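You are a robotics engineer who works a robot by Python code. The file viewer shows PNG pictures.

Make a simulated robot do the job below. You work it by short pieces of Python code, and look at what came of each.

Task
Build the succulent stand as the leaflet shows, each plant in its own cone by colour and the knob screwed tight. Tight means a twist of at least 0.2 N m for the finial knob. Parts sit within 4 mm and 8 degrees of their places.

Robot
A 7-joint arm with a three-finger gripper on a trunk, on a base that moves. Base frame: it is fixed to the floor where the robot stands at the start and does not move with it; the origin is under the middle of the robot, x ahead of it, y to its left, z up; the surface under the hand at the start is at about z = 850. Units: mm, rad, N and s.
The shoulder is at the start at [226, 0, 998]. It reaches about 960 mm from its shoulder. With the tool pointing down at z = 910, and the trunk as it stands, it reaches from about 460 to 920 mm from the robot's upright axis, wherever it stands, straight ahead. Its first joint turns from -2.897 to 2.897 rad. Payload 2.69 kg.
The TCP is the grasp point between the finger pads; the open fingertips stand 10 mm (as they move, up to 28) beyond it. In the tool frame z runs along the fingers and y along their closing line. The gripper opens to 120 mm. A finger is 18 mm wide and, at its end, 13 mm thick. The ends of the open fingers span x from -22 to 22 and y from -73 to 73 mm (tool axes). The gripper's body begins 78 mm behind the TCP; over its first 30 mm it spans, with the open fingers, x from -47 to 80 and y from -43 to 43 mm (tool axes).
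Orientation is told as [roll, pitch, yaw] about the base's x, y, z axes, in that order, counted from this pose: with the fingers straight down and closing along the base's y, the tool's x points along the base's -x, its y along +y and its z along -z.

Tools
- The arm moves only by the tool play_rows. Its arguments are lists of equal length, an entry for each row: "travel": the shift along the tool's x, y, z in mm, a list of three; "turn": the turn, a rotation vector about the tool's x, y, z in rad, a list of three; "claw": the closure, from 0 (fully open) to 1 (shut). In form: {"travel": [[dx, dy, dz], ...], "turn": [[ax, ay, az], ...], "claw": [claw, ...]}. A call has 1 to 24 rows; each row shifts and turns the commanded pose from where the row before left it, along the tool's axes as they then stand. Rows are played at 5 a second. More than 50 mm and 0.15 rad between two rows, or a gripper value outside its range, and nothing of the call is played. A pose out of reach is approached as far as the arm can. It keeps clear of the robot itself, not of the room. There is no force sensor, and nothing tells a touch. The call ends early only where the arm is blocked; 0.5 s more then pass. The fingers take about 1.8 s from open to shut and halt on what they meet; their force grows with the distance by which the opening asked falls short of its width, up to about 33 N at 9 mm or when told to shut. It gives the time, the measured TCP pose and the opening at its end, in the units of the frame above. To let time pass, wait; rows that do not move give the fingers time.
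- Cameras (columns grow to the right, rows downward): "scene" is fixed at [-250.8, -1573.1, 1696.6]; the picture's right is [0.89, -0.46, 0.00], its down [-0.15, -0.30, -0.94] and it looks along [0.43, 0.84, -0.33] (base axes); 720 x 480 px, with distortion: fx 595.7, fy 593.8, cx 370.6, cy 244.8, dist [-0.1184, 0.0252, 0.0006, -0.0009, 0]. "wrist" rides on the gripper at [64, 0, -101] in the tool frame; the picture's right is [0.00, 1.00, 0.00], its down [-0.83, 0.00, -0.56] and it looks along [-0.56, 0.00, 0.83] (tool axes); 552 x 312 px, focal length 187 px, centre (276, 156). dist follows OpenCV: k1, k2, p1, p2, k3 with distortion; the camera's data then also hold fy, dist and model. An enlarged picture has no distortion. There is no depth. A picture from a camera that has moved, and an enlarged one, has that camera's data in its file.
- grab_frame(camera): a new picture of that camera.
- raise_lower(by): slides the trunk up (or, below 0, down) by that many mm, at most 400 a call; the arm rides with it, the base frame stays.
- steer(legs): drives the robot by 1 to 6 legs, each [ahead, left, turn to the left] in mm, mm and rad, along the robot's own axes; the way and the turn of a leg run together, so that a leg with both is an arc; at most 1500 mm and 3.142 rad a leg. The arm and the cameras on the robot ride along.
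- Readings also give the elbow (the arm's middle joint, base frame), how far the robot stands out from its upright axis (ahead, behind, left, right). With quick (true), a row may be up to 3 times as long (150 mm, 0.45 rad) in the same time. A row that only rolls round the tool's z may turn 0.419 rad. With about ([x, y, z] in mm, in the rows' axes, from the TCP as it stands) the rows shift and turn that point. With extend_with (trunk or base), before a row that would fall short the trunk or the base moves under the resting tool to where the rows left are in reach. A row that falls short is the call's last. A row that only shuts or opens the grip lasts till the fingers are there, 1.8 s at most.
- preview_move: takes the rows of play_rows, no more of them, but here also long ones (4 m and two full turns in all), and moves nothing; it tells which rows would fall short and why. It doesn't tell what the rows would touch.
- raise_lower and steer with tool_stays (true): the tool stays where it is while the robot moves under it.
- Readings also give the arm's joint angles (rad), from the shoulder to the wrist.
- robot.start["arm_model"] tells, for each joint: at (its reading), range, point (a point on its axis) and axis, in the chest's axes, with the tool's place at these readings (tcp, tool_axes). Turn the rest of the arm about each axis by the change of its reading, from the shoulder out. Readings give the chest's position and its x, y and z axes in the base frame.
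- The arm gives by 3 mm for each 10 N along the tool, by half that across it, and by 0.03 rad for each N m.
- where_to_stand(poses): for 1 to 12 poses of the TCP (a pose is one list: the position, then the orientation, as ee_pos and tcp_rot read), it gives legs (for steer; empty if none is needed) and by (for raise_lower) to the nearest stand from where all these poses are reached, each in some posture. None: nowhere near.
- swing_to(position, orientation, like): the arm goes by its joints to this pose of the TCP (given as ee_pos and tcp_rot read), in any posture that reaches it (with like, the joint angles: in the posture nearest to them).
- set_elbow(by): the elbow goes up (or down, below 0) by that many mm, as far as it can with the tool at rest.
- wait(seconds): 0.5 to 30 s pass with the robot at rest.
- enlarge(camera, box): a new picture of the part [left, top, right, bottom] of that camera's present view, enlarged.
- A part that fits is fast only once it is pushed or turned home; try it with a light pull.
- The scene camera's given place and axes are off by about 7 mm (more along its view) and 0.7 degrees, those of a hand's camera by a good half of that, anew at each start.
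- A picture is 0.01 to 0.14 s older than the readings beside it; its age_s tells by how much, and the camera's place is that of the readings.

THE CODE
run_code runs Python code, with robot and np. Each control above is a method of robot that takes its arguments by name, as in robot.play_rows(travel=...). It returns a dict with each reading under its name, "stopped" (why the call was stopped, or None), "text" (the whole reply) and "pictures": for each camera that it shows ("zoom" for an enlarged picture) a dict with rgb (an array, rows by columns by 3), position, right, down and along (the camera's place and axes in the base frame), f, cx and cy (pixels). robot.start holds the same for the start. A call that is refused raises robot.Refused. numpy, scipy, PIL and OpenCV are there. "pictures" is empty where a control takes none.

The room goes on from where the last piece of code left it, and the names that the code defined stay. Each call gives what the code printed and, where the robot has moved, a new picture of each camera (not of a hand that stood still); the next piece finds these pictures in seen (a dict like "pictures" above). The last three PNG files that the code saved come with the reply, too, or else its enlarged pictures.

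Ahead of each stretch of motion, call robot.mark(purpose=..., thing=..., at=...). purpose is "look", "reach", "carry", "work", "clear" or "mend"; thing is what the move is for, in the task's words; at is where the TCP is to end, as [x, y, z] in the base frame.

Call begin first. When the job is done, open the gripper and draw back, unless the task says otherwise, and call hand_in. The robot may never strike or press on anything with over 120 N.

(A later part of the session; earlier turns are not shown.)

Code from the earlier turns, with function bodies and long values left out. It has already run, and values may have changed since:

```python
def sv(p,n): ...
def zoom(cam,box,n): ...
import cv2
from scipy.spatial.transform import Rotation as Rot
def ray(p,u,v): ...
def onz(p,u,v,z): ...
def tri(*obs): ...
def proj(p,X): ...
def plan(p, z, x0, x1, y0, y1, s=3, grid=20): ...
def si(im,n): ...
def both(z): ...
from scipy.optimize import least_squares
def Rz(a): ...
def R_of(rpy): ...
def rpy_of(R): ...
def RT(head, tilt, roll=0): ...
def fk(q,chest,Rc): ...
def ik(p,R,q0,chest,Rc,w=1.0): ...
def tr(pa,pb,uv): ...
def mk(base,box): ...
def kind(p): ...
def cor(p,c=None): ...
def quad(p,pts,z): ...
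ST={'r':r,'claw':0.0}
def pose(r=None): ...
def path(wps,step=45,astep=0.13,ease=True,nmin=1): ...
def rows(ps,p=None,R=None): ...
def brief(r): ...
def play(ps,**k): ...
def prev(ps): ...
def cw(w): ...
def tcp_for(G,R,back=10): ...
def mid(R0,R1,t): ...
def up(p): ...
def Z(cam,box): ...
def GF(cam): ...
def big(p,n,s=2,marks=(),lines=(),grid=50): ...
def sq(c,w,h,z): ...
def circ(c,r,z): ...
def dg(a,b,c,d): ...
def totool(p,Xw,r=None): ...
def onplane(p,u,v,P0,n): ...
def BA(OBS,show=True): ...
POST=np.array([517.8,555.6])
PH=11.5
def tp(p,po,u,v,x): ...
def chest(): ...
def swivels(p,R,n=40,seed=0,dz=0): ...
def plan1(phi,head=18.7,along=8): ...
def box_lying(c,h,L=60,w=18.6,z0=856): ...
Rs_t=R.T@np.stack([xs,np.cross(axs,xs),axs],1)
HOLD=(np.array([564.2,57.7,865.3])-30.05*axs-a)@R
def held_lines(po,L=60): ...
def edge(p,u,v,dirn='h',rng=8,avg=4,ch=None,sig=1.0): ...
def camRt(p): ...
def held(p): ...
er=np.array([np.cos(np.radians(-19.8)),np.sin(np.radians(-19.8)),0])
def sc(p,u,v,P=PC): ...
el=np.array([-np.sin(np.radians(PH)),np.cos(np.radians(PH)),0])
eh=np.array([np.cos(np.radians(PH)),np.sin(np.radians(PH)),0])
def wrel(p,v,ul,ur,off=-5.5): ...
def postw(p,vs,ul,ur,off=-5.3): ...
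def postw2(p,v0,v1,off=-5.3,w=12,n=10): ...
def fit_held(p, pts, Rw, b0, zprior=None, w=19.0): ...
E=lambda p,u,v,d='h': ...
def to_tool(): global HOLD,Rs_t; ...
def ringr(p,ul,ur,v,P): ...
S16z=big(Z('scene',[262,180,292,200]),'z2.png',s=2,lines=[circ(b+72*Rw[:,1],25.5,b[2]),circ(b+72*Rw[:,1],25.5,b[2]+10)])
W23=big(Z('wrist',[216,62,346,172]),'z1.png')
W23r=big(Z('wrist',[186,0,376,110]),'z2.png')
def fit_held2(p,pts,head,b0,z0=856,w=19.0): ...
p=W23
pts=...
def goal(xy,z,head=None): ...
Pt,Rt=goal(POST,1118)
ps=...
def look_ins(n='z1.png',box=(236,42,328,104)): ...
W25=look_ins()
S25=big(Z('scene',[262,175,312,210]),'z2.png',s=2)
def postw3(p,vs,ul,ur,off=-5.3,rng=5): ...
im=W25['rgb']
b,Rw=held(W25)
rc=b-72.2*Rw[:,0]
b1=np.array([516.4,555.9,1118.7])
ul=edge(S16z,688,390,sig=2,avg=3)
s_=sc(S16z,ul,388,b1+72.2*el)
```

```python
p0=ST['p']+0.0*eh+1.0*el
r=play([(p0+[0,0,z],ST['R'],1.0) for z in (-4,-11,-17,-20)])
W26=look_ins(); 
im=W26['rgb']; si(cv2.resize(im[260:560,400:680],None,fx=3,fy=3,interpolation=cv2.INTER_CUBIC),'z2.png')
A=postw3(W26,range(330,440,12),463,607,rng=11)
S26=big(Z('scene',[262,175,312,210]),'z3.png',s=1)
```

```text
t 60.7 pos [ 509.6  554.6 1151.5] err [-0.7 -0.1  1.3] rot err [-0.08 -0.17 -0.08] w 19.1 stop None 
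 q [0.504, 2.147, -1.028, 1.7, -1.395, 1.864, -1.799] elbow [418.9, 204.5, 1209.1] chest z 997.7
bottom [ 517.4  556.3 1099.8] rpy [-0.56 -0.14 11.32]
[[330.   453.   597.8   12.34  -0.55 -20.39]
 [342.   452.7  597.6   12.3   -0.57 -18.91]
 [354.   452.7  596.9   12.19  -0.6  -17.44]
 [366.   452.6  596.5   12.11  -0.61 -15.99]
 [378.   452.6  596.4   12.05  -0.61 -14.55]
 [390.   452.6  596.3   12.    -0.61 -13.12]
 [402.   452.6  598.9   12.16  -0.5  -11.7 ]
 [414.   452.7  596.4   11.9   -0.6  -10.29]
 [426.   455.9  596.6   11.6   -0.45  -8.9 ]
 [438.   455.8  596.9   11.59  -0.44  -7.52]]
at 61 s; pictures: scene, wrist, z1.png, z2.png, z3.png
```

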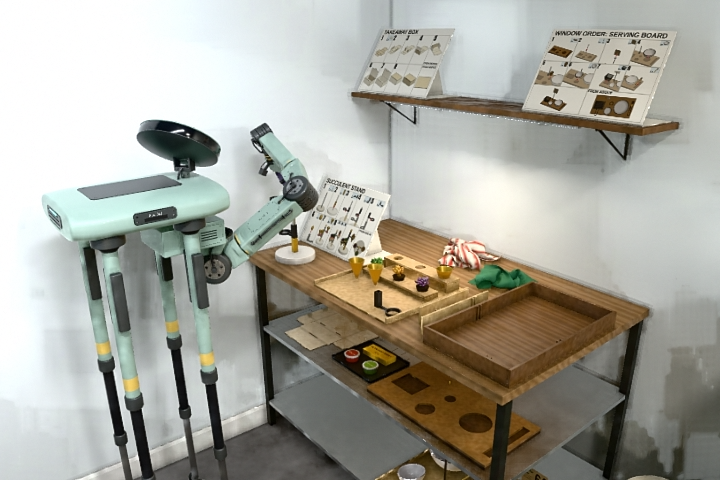

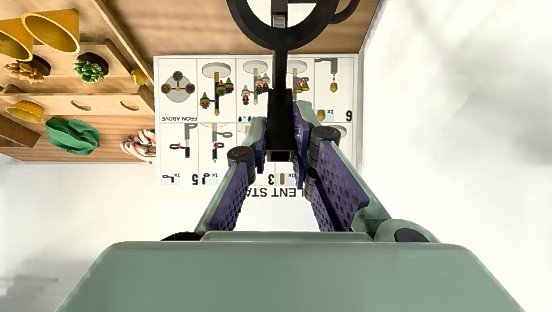

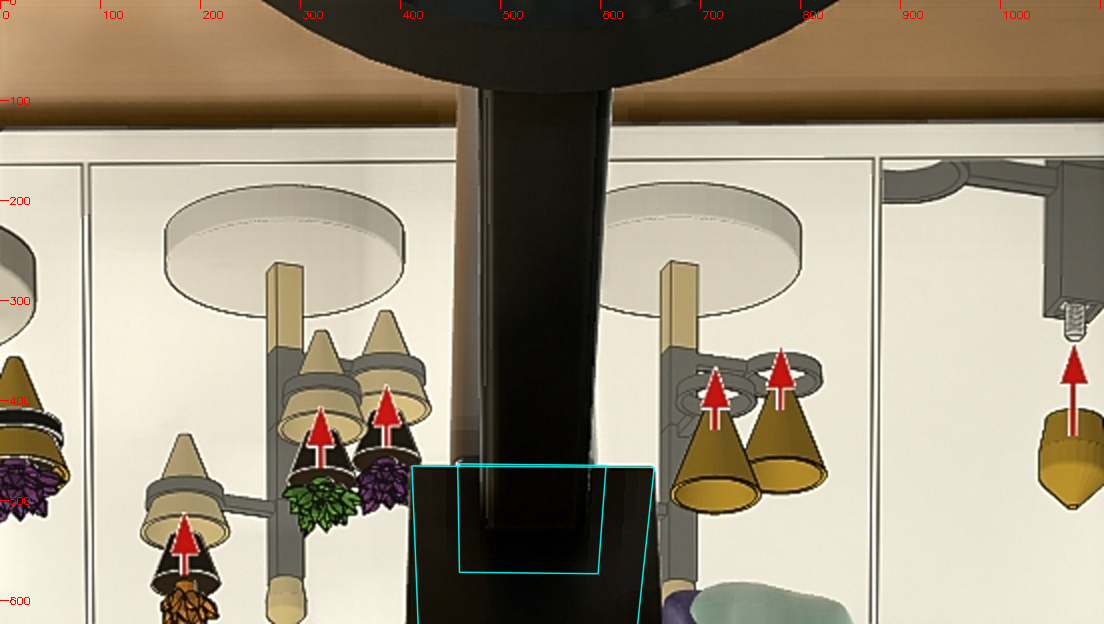

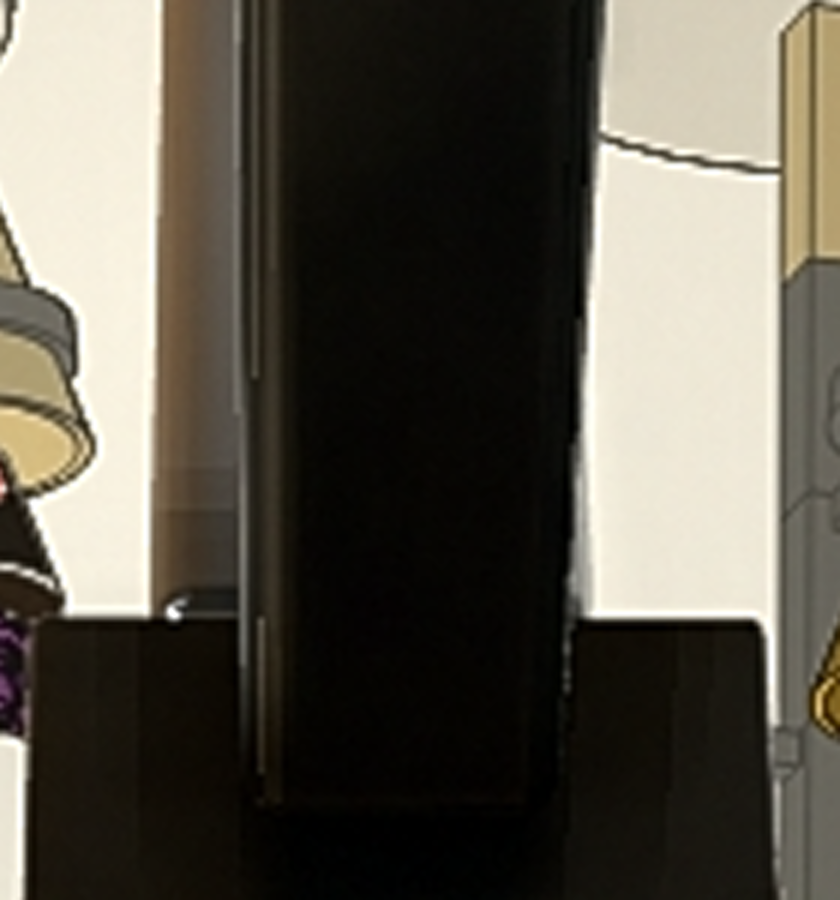

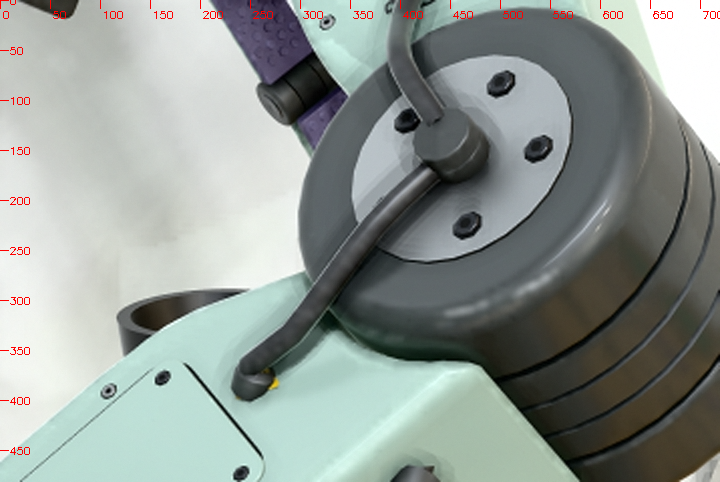

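```python
p0=ST['p']-0.5*el
r=play([(p0+[0,0,z],ST['R'],1.0) for z in (-1,-3,-5.5,-8,-11)])
W27=look_ins(); A=postw3(W27,range(390,455,12),459,604,rng=9)
```

```text
t 62.1 pos [ 510.5  554.7 1140.4] err [0.1 0.5 1.2] rot err [-0.13 -0.18 -0.22] w 19.1 stop None 
 q [0.513, 2.131, -1.037, 1.731, -1.401, 1.85, -1.785] elbow [420.9, 196.7, 1205.1] chest z 997.7
bottom [ 516.2  555.5 1088.8] rpy [-0.47 -0.05 11.36]
[[390.   460.1  605.2   12.12   0.09 -13.14]
 [402.   460.1  605.6   12.1    0.1  -11.72]
 [414.   460.   605.8   12.07   0.11 -10.32]
 [426.   459.9  605.9   12.04   0.11  -8.92]
 [438.   459.7  606.    12.02   0.1   -7.53]
 [450.   459.1  606.6   12.06   0.1   -6.16]]
at 62 s; pictures: scene, wrist, z1.png
```

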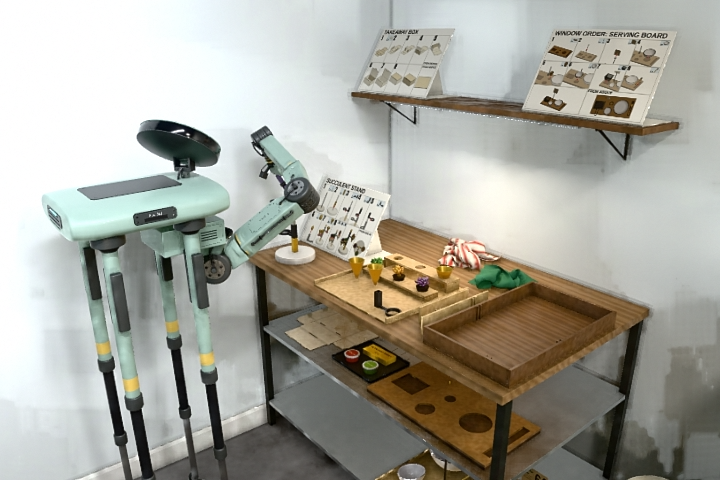

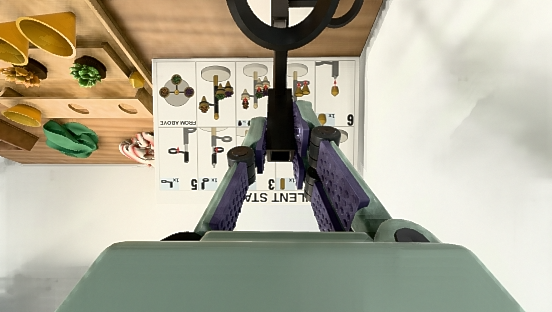

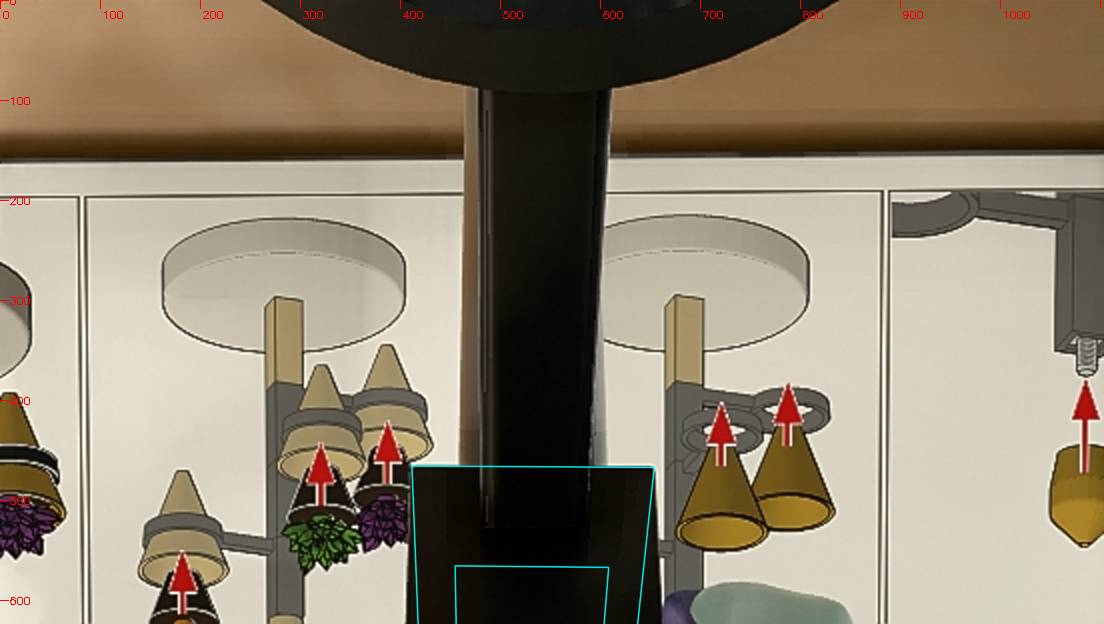

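```python
ps=path([(ST['p']+[0,0,-100.5],ST['R'],1.0)],step=18)
r=play(ps)
W28=look_ins(box=(216,42,348,116))
def T(P,R): return (np.array(P,float),R,.7)
p0=ST['p']; R0=ST['R']
for th in (20,28,35,42):
    RA=RT(11.8,th); PA=tcp_for([590.2,-18.3,898],RA); print(th,end=' ')
    prev([T(p0+[-40,-8,70],R0),T([500,420,1100],RT(8,th)),T([550,150,1020],RT(8,th)),T(PA-42*RA[:,2]+[0,0,15],RA),T(PA,RA),T(PA+[0,0,70],RA),T([540,300,1150],RA),T([511,554,1171],RA)])
```

```text
t 64.0 pos [ 510.5  552.2 1040. ] err [ 0.1 -2.   1.3] rot err [0.11 0.16 0.4 ] w 19.1 stop None 
 q [0.555, 1.993, -1.14, 1.969, -1.503, 1.738, -1.66] elbow [444.1, 182.0, 1158.1] chest z 997.9
bottom [517.9 554.6 988.7] rpy [-0.25  0.13 11.88]
20 8 would fall short: row 4, 5, 6 (row 4: joint 7 at its end (1 is at the shoulder); short by 12.0 mm and 0.017 rad; another posture of the arm reaches the last pose; with extend_with the robot looks for a place from which the rows are in reach)
28 8 would fall short: row 4, 5, 6 (row 4: joint 7 at its end (1 is at the shoulder); short by 15.0 mm and 0.017 rad; another posture of the arm reaches the last pose; with extend_with the robot looks for a place from which the rows are in reach)
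35 8 would fall short: row 4, 5, 6 (row 4: joint 7 at its end (1 is at the shoulder); short by 23.0 mm and 0.017 rad; another posture of the arm reaches the last pose; with extend_with the robot looks for a place from which the rows are in reach)
42 8 would fall short: row 4, 5, 6 (row 4: joint 7 at its end (1 is at the shoulder); short by 23.0 mm and 0.035 rad; another posture of the arm reaches the last pose; with extend_with the robot looks for a place from which the rows are in reach)
at 64 s; pictures: scene, wrist, z1.png
```

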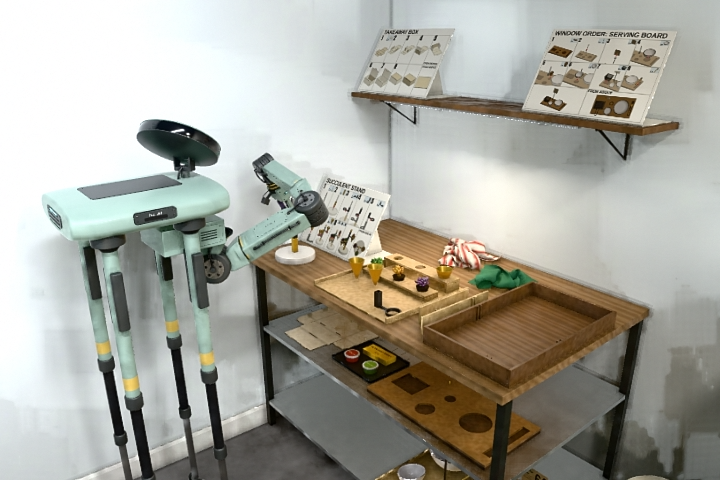

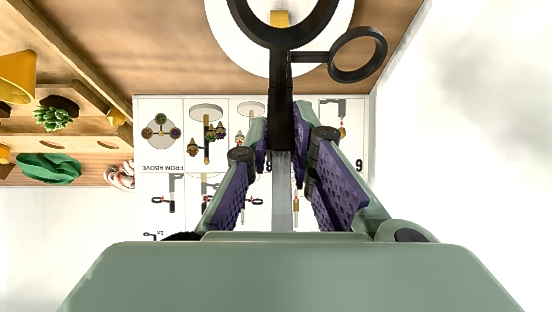

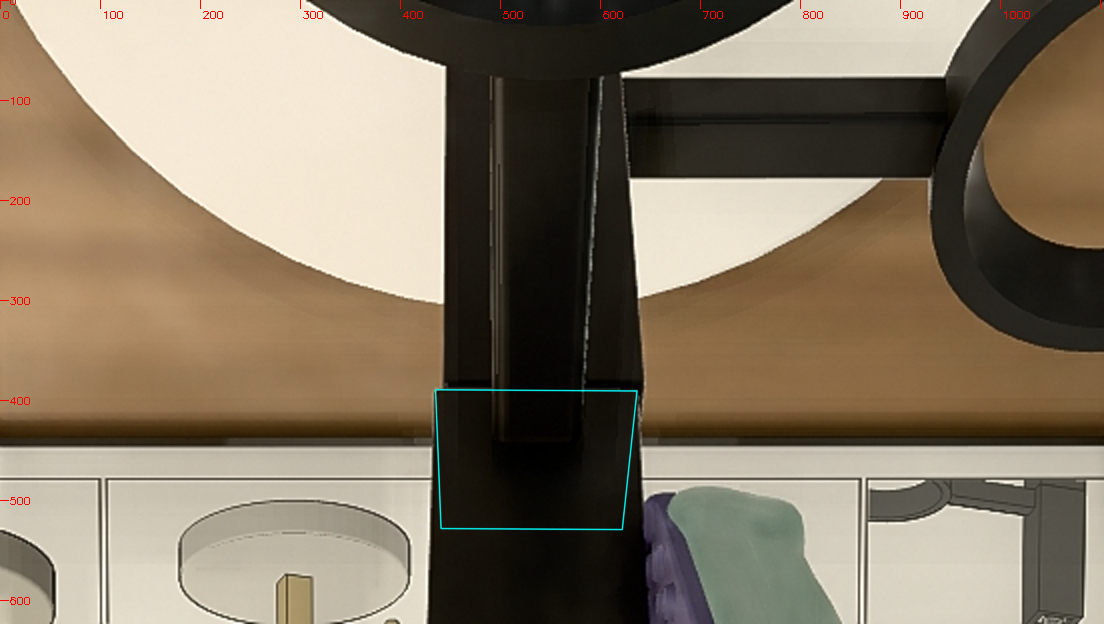

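```python
p0=ST['p']+[0,0,-0.6]; R0=ST['R']
r=play([(p0,R0,1.0),(p0,R0,cw(35))])
for th,h in [(28,10),(28,9),(28,8),(28,7),(22,10),(22,9),(35,7)]:
    RA=RT(h,th); PA=tcp_for([590.2,-18.3,898],RA); print(th,h,end=' ')
    prev([T(p0+[-40,-8,70],R0),T([500,420,1100],RT(6,th)),T([550,150,1020],RT(6,th)),T(PA-42*RA[:,2]+[0,0,15],RA),T(PA,RA),T(PA+[0,0,40],RA),T([540,300,1150],RA),T([511,554,1171],RT(PH,th))])
```

```text
t 64.9 pos [ 510.6  552.4 1038.6] err [ 0.2 -1.8  0.5] rot err [0.13 0.05 0.11] w 35.1 stop None 
 q [0.553, 1.993, -1.143, 1.969, -1.504, 1.737, -1.653] elbow [444.1, 182.0, 1158.1] chest z 997.9
28 10 8 would fall short: row 5, 6 (row 5: joint 7 at its end (1 is at the shoulder); short by 54.0 mm and 0.017 rad; another posture of the arm reaches the last pose; with extend_with the robot looks for a place from which the rows are in reach)
28 9 8 every row is in reach
28 8 8 every row is in reach
28 7 8 every row is in reach
22 10 8 would fall short: row 5, 6 (row 5: joint 7 at its end (1 is at the shoulder); short by 45.0 mm and 0.017 rad; another posture of the arm reaches the last pose; with extend_with the robot looks for a place from which the rows are in reach)
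22 9 8 every row is in reach
35 7 8 every row is in reach
at 65 s; pictures: scene, wrist
```

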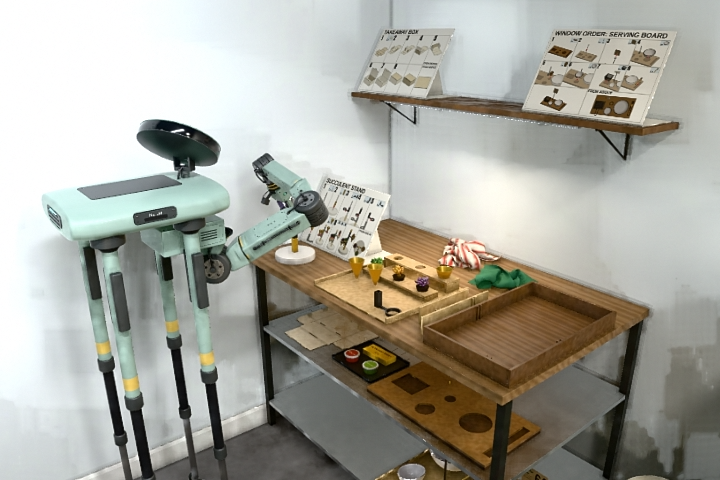

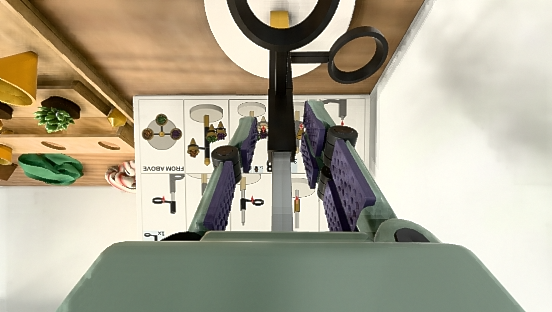

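```python
RA=RT(8,32); PA=tcp_for([590.2,-18.3,897.8],RA); pre=PA-42*RA[:,2]+[0,0,15]
pc=p0-46*eh+[0,0,45]
robot.mark(purpose='clear',thing='second (middle) ring arm',at=list(map(float,pc)))
r=play([(p0+(pc-p0)*t,R0,cw(35)) for t in (.35,.8,1)])
ps=path([(np.array([484,450,1085.]),RT(8,30),cw(35)),(np.array([535,170,1020.]),RT(6,32),cw(35)),(pre,RA,cw(35))])
ps=[(p,R,cw(35)) for p,R,c in ps]
prev(ps+[(PA,RA,.7),(PA+[0,0,30],RA,.7)])
robot.mark(purpose='reach',thing='third (top) ring arm',at=list(map(float,PA)))
r=play(ps)
W29=big(Z('wrist',[176,20,356,150]),'z1.png',lines=[sq([590.2,-18.3],18.8,11.8,910.9),sq([590.2,-18.3],18.8,11.8,856)])
print(totool(0,[590.2,-18.3,900]))
S29=big(Z('scene',[262,188,330,272]),'z2.png',s=2,lines=[sq(POST,12,PH,1096),circ(POST,80,871),circ(POST+72*el[:2],26,942.5),circ(POST-72*eh[:2],26,997.5)])
```

```text
t 65.9 pos [ 465.6  543.3 1084.6] err [ 0.3 -1.7  1.5] rot err [ 0.16 -0.06 -0.  ] w 35.1 stop None 
 q [0.56, 2.068, -1.019, 1.979, -1.384, 1.815, -1.602] elbow [428.6, 184.2, 1185.5] chest z 997.9
17 every row is in reach
t 69.4 pos [565.  -25.2 956.6] err [ 2.1 -3.1 -0.3] rot err [ 0.2  -0.    0.03] w 35.1 stop None 
 q [1.827, 1.391, -1.002, 1.962, -1.613, 1.609, -2.998] elbow [144.9, -104.0, 954.0] chest z 999.4
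[ 8.051  3.121 61.739]
at 69 s; pictures: scene, wrist, z1.png, z2.png
```

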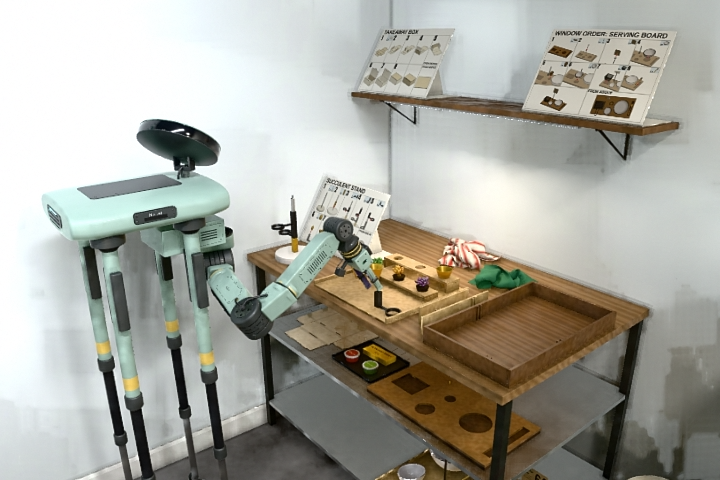

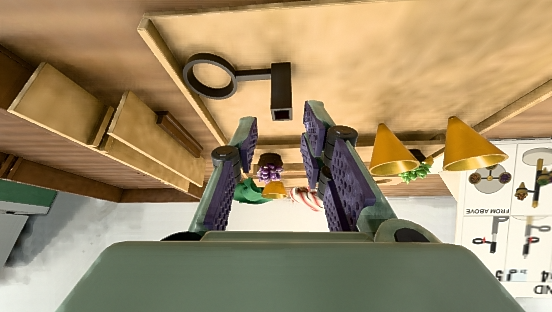

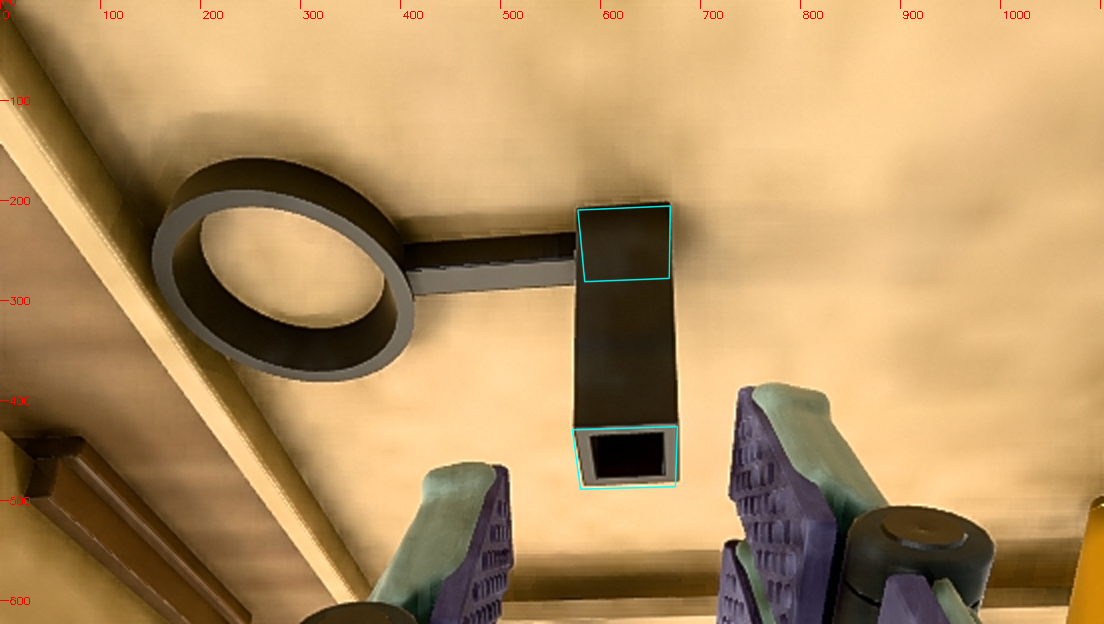

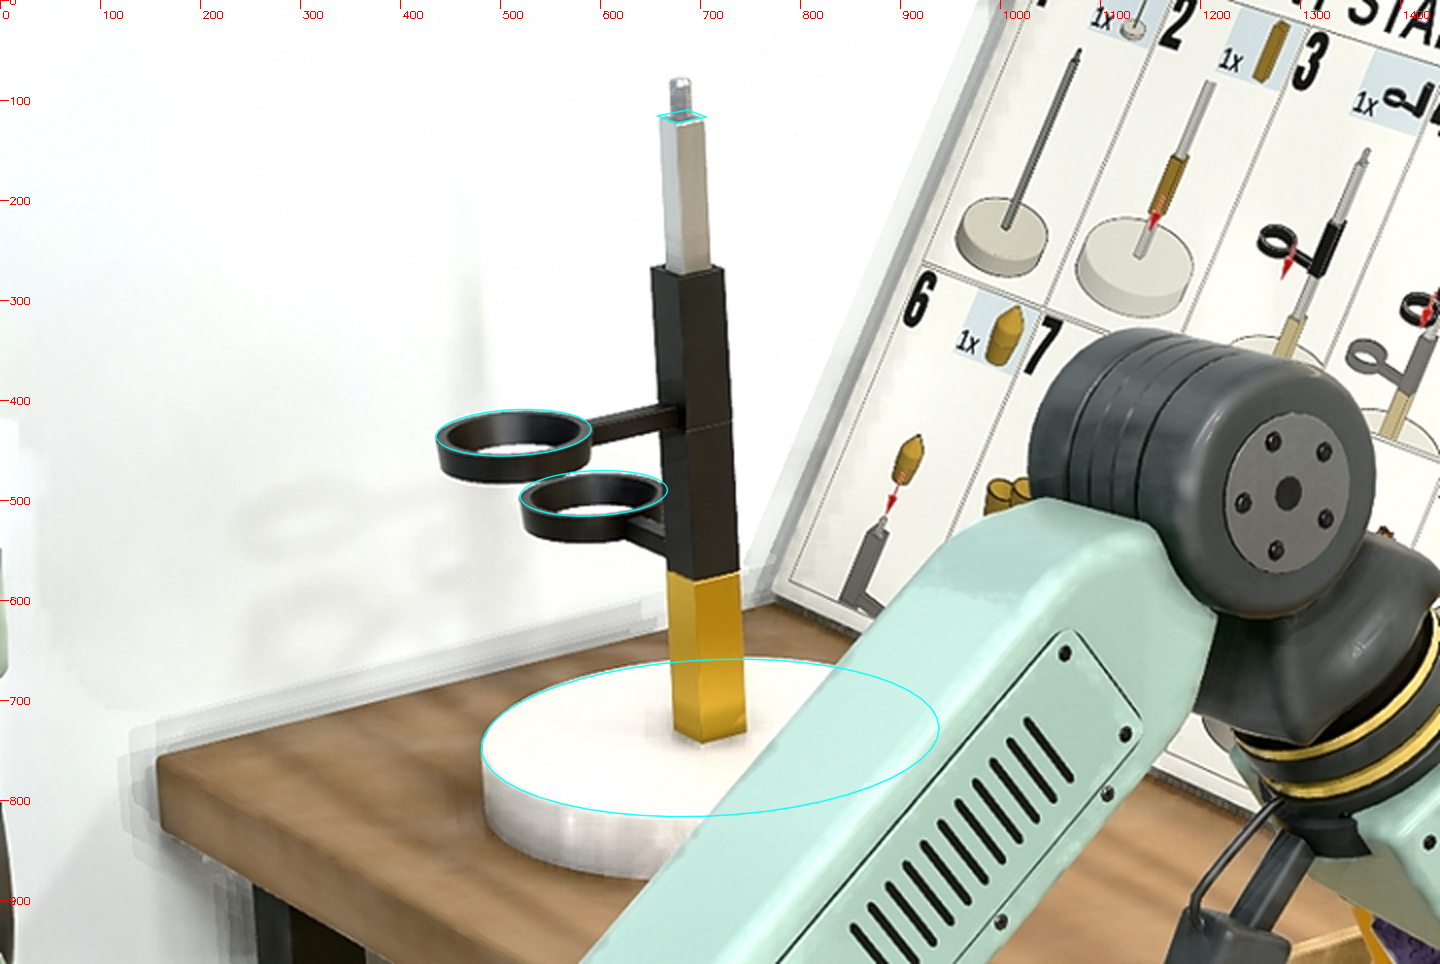

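```python
PA=PA+1.2*RA[:,1]
ps=path([(PA,RA,cw(35))],step=22)
r=play(ps+[(ps[-1][0],ps[-1][1],1.0)]*2)
W30=big(Z('wrist',[216,62,346,172]),'z1.png')
W30r=big(Z('wrist',[136,40,346,160]),'z2.png')
robot.mark(purpose='carry',thing='third (top) ring arm',at=[511.,554.,1094.])
r=play([(PA+[0,0,z],RA,1.0) for z in (3,11,24,34,38)])
W31=big(Z('wrist',[216,62,346,172]),'z3.png')
```

```text
t 71.8 pos [586. -19. 907.] err [ 1.2 -1.2  0.7] rot err [ 0.35 -0.04  0.06] w 19.0 stop None 
 q [1.808, 1.326, -1.1, 1.97, -1.712, 1.539, -2.998] elbow [150.7, -96.6, 925.8] chest z 999.4
t 73.3 pos [584.1 -19.1 945.2] err [-0.7 -1.3  0.9] rot err [ 0.35 -0.04  0.06] w 19.0 stop None 
 q [1.785, 1.395, -1.037, 1.936, -1.646, 1.576, -2.985] elbow [165.6, -99.1, 955.6] chest z 999.4
at 73 s; pictures: scene, wrist, z1.png, z2.png, z3.png
```

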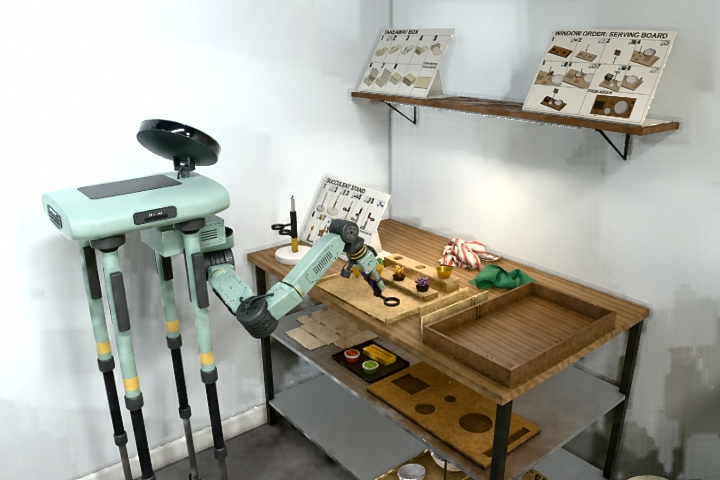

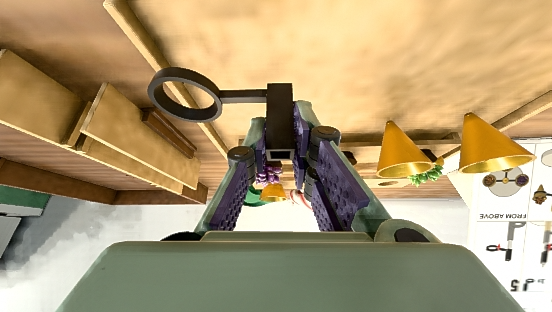

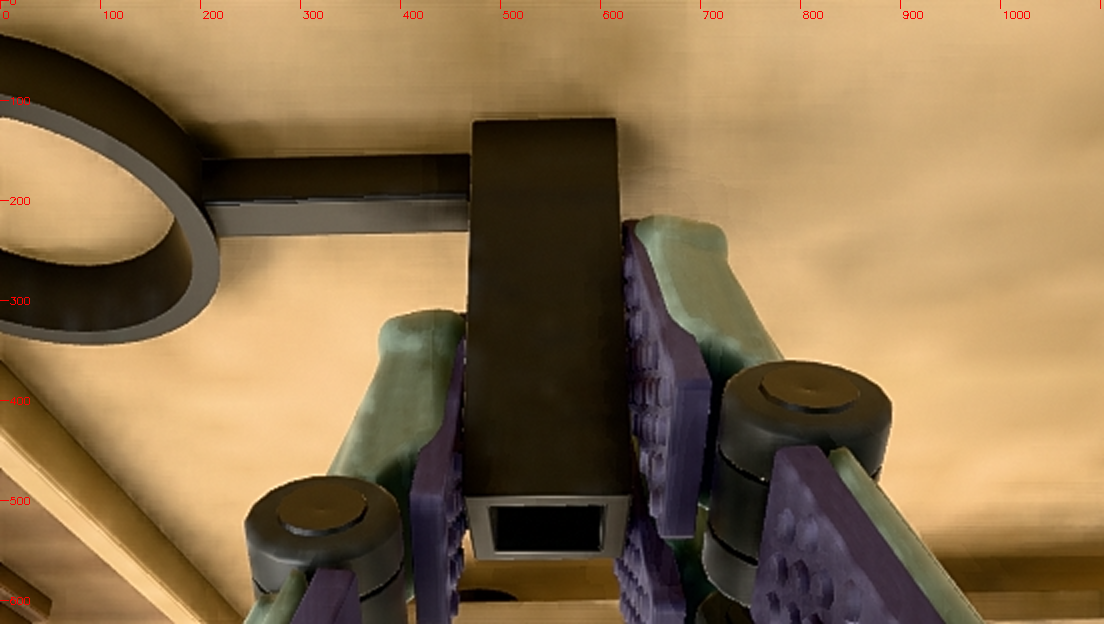

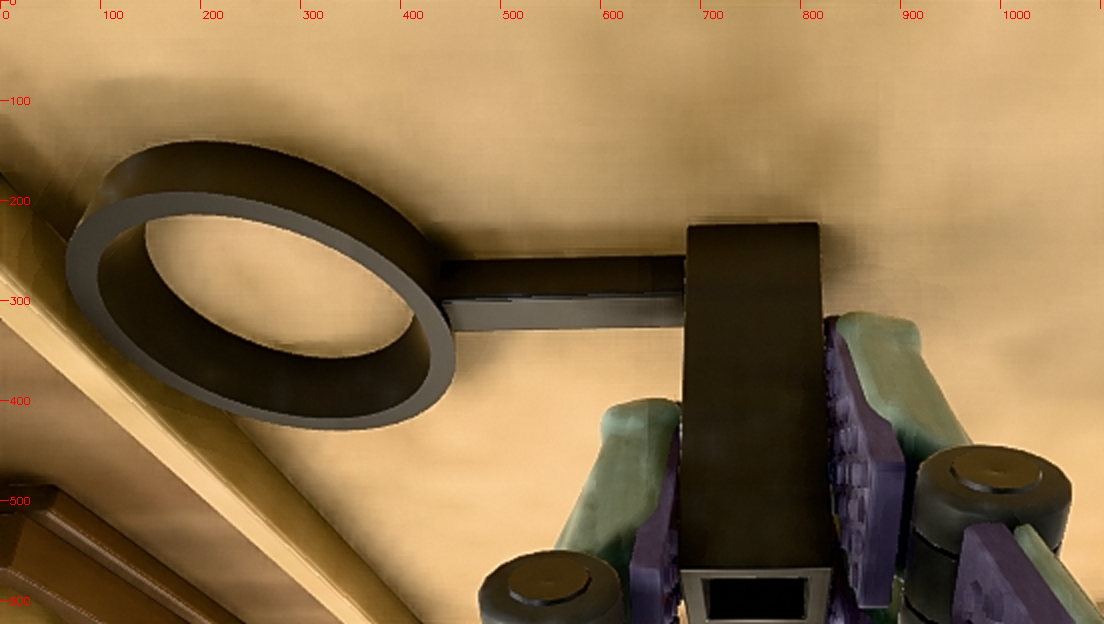

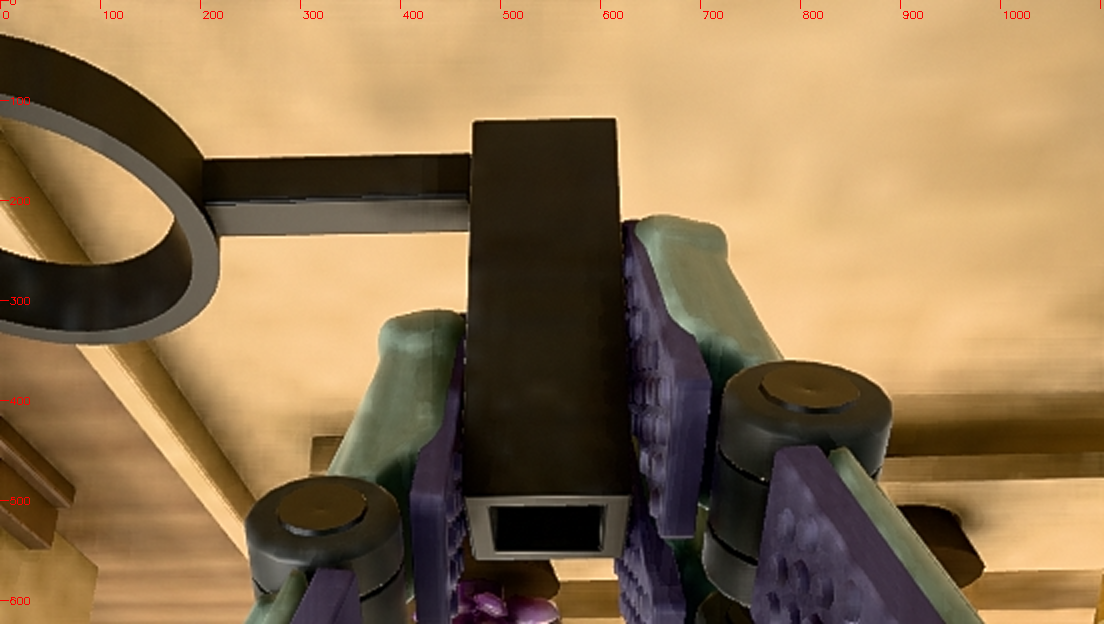

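```python
p=W30
d=onz(cor(p),460,E(p,460,231,'v'),864)-onz(cor(p),230,E(p,230,237,'v'),864); h1=np.degrees(np.arctan2(d[1],d[0]))-90
d=onz(cor(p),455,E(p,455,154,'v'),856)-onz(cor(p),240,E(p,240,158,'v'),856); h2=np.degrees(np.arctan2(d[1],d[0]))-90
print('link headings',h1,h2)
pts=[((-1,-1,0),(E(p,472,130)+.2,E(p,490,120,'v')+.3)),((-1,1,0),(E(p,617,128)-.3,E(p,600,118,'v')-.3)),((-1,-1,1),(465.5,E(p,485,496,'v'))),((-1,1,1),(631.5,E(p,615,495,'v'))),((1,-1,1),(474.5,E(p,490,560,'v'))),((1,1,1),(621,E(p,605,559,'v')))]
print(pts)
B_c,Rs_c=fit_held2(p,pts,(h1+h2)/2,[590,-18,856]); to_tool()
Pt,Rt=goal(POST,1118); print(Pt,np.degrees(rpy_of(Rt)))
ps=path([(np.array([565,60,1010.]),RT(7,32),1.0),(np.array([525,300,1155.]),RT(9,32),1.0),(Pt+[4,-90,8],Rt,1.0),(Pt,Rt,1.0)],step=42)
prev(ps); print(np.array([p[0] for p in ps]).round(0))
```

```text
link headings 10.749488128745327 10.374471058281912
[((-1, -1, 0), (472.4, 120.5)), ((-1, 1, 0), (616.5, 117.7)), ((-1, -1, 1), (465.5, 497.2)), ((-1, 1, 1), (631.5, 495.8)), ((1, -1, 1), (474.5, 560.0)), ((1, 1, 1), (621, 558.0))]
fit [591.67  -17.478 855.559  55.723  -0.373   0.14   -0.988] res [ 1.3  0.1 -1.3  0.8 -2.8  0.1  1.5 -0.1 -0.2 -1.   1.7  0.2  1.7 -0.6 -0.9  0.9 -2. ]
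HOLD [23.193 -0.094 46.306]
[ 512.889  554.541 1169.545] [  0.385 -32.166   9.694]
17 every row is in reach
[[ 580.   -1.  959.]
 [ 572.   30.  986.]
 [ 565.   62. 1012.]
 [ 558.   95. 1036.]
 [ 551.  128. 1061.]
 [ 544.  161. 1086.]
 [ 538.  196. 1109.]
 [ 532.  232. 1130.]
 [ 528.  270. 1146.]
 [ 524.  310. 1157.]
 [ 522.  351. 1165.]
 [ 520.  392. 1172.]
 [ 518.  434. 1176.]
 [ 516.  476. 1177.]
 [ 515.  517. 1175.]
 [ 513.  542. 1172.]
 [ 513.  555. 1170.]]
at 73 s; pictures: scene, wrist
```

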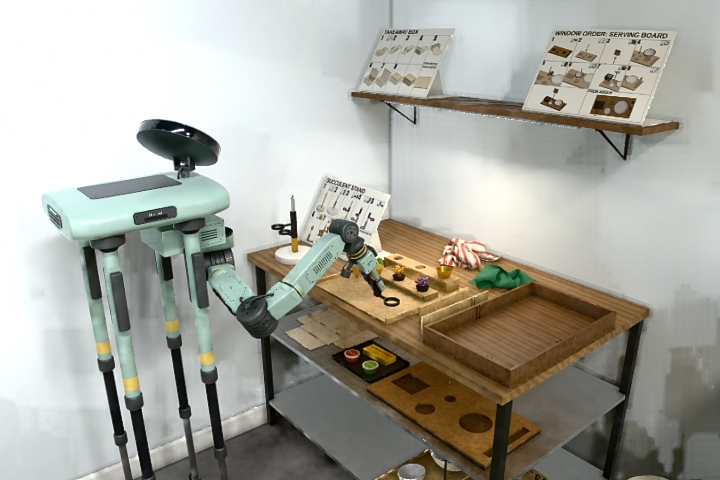

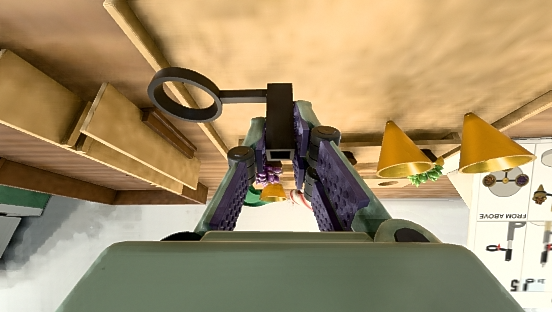

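```python
r=play(ps)
W32=look_ins(box=(236,22,328,100)); A=postw2(W32,20,270)
b,Rw=held(W32)
print('sleeve implied width',abs((onplane(W32,edge(W32,434,505),505,b-9.3*eh,eh)-onplane(W32,edge(W32,638,505),505,b-9.3*eh,eh))@el))
S32=big(Z('scene',[272,175,322,210]),'z2.png',s=2)
```

```text
t 77.1 pos [ 513.6  551.9 1170.3] err [ 0.7 -2.6  0.8] rot err [-0.09  0.01  0.05] w 19.0 stop None 
 q [0.501, 2.166, -1.007, 1.695, -1.447, 1.88, -1.789] elbow [415.1, 206.1, 1215.9] chest z 998.3
bottom [ 517.2  553.6 1119.7] rpy [-0.38  0.02 11.45]
width 12.049 post left by 1.19 [12.16 14.96 12.19 14.4  12.04 11.92 11.96 12.02 11.96 12.06]
sleeve implied width 19.1373928172435
at 77 s; pictures: scene, wrist, z1.png, z2.png
```

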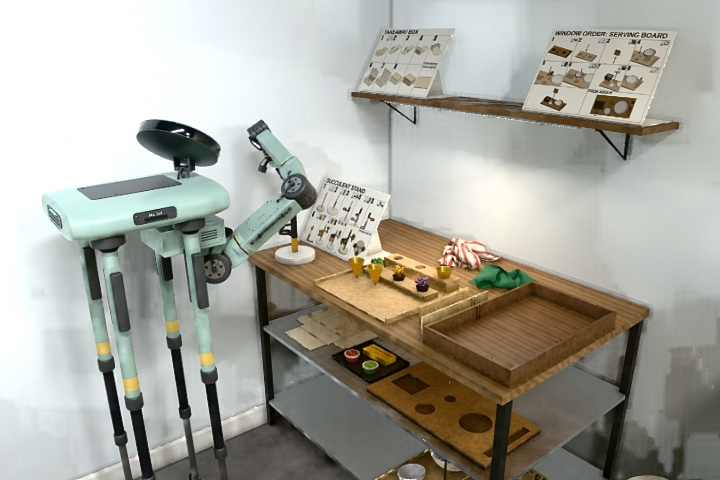

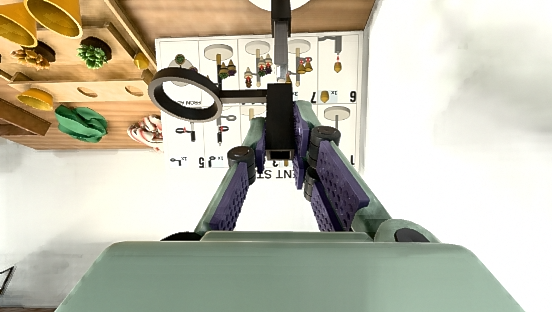

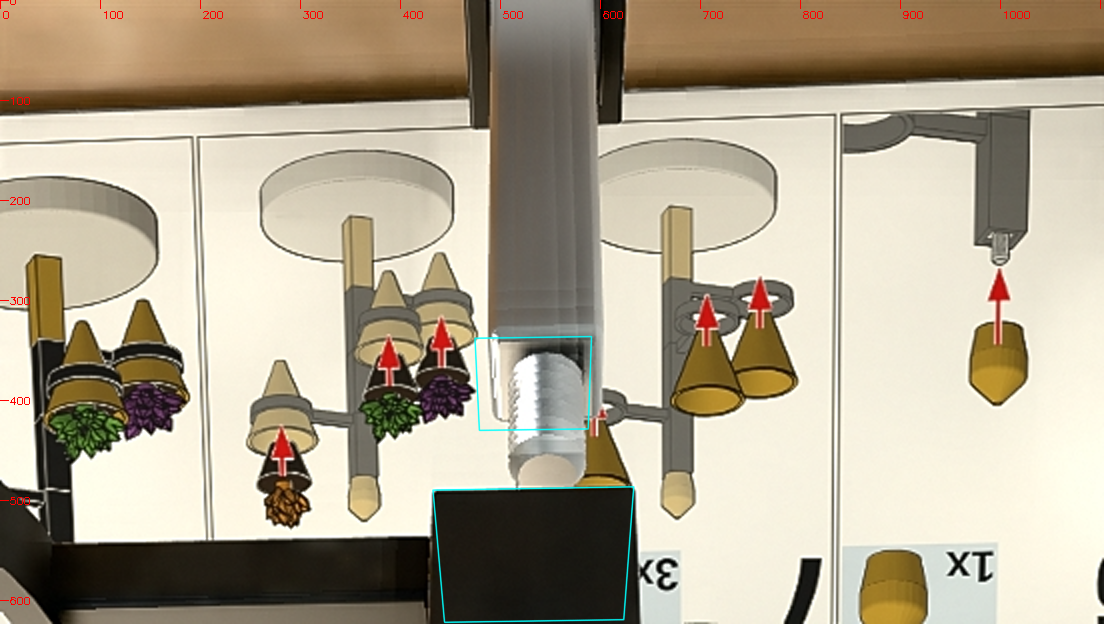

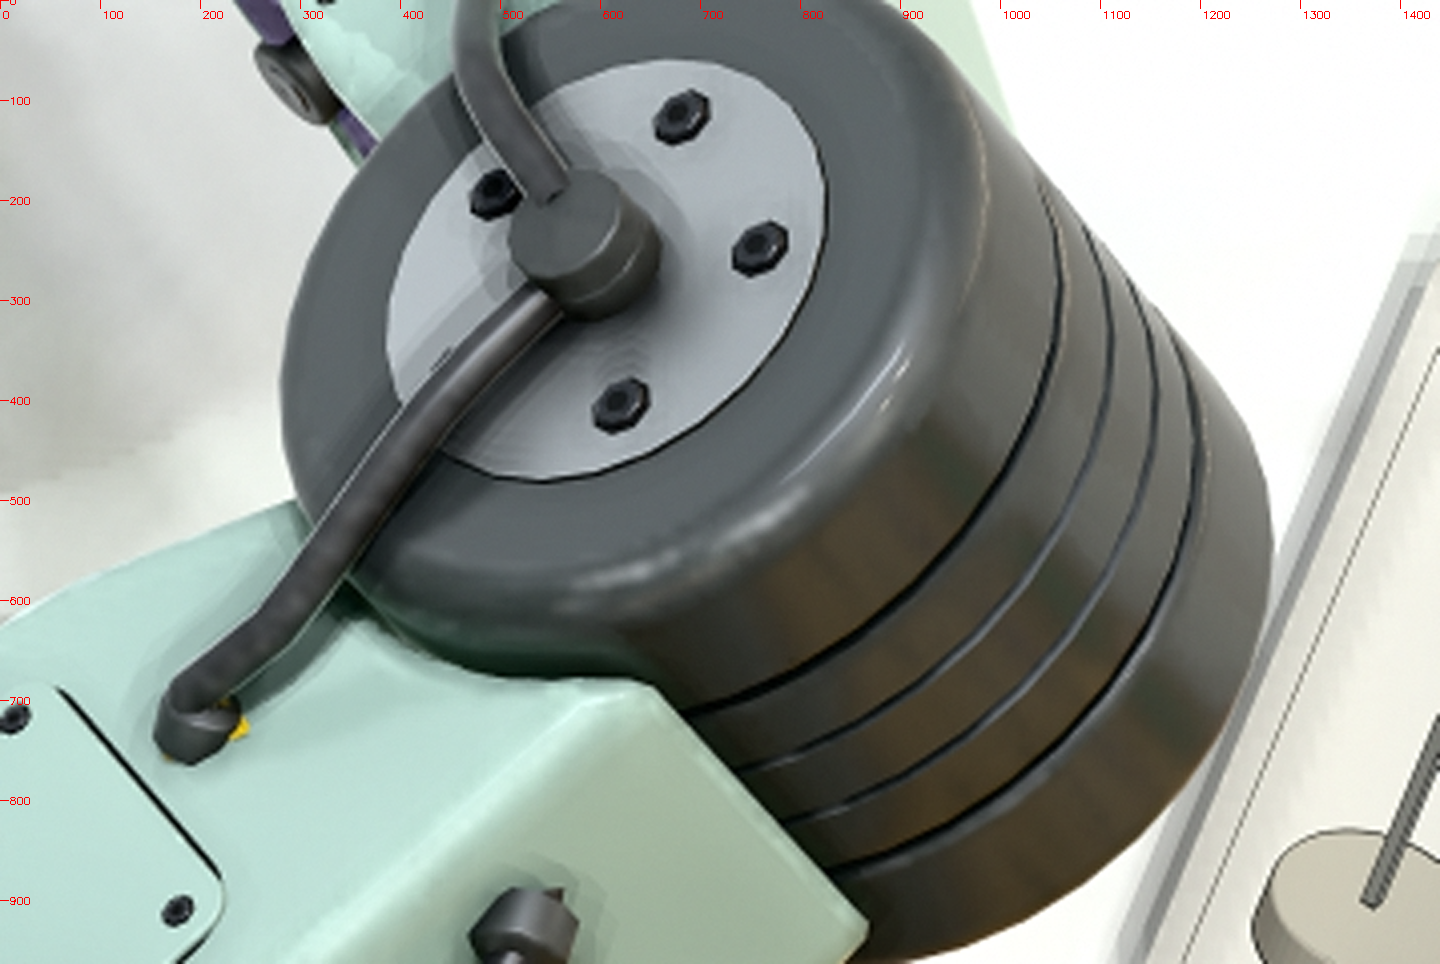

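```python
p0=ST['p']-0.1*eh+1.0*el
r=play([(p0+[0,0,z],ST['R'],1.0) for z in (-4,-11,-17,-20)])
W33=look_ins(box=(236,42,328,104)); A=postw2(W33,230,370)
b,Rw=held(W33)
print('sleeve implied width',abs((onplane(W33,edge(W33,406,440),440,b-9.3*eh,eh)-onplane(W33,edge(W33,660,440),440,b-9.3*eh,eh))@el))
```

```text
t 78.4 pos [ 513.2  554.6 1152.2] err [ 0.6 -0.9  2.7] rot err [-0.11  0.12  0.05] w 19.0 stop None 
 q [0.511, 2.142, -1.025, 1.747, -1.456, 1.855, -1.756] elbow [420.8, 198.7, 1208.5] chest z 998.3
bottom [ 516.8  556.5 1099.4] rpy [-0.3   0.04 11.47]
width 12.049 post left by -0.25 [12.   11.99 12.74 12.08 12.27 12.03 12.02 12.05 12.05 12.06]
sleeve implied width 19.209638865407236
at 78 s; pictures: scene, wrist, z1.png
```

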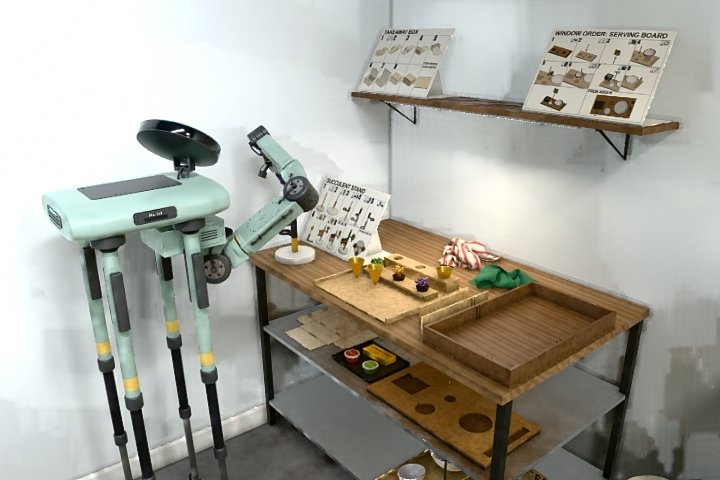

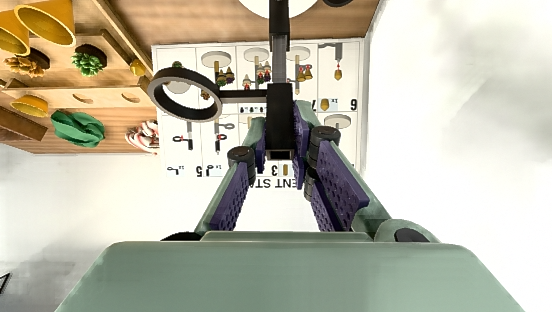

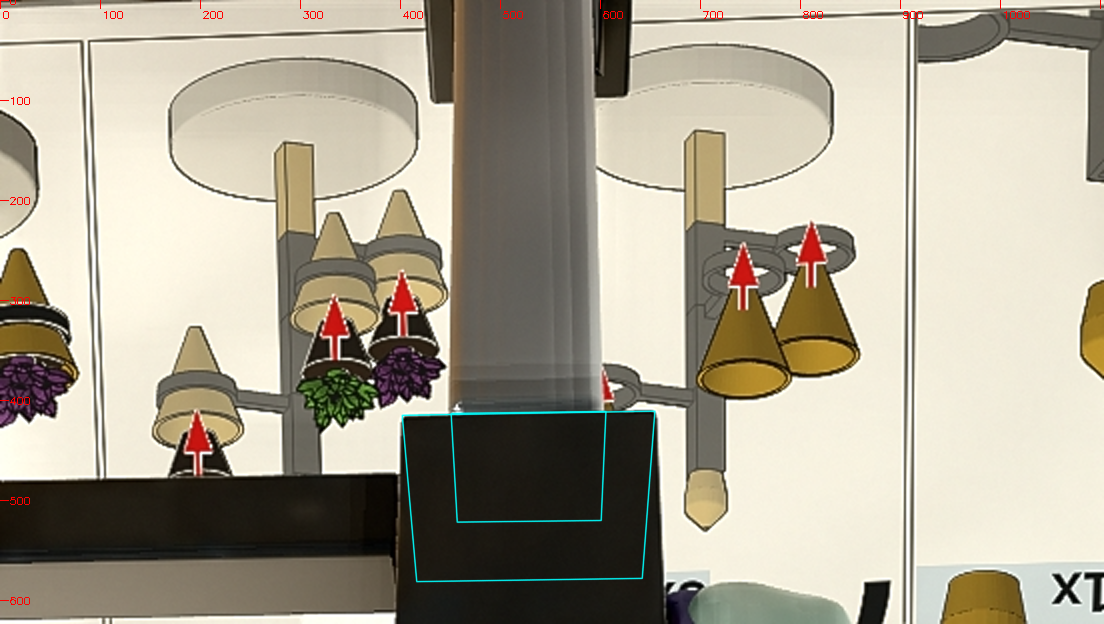

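```python
p0=ST['p']-0.15*el
r=play([(p0+[0,0,z],ST['R'],1.0) for z in (-2,-5,-8,-11)])
W34=look_ins(box=(236,42,328,104)); A=postw2(W34,230,370)
```

```text
t 79.5 pos [ 511.8  553.5 1139.3] err [-0.8 -1.9  0.8] rot err [-0.19 -0.24 -0.1 ] w 19.0 stop None 
 q [0.517, 2.128, -1.035, 1.78, -1.464, 1.841, -1.737] elbow [421.6, 197.0, 1201.6] chest z 998.2
bottom [ 517.2  555.8 1087.3] rpy [-0.54 -0.2  11.41]
width 12.068 post left by -0.42 [12.09 12.08 12.04 12.   12.69 12.72 12.36 12.06 12.04 12.02]
at 80 s; pictures: scene, wrist, z1.png
```

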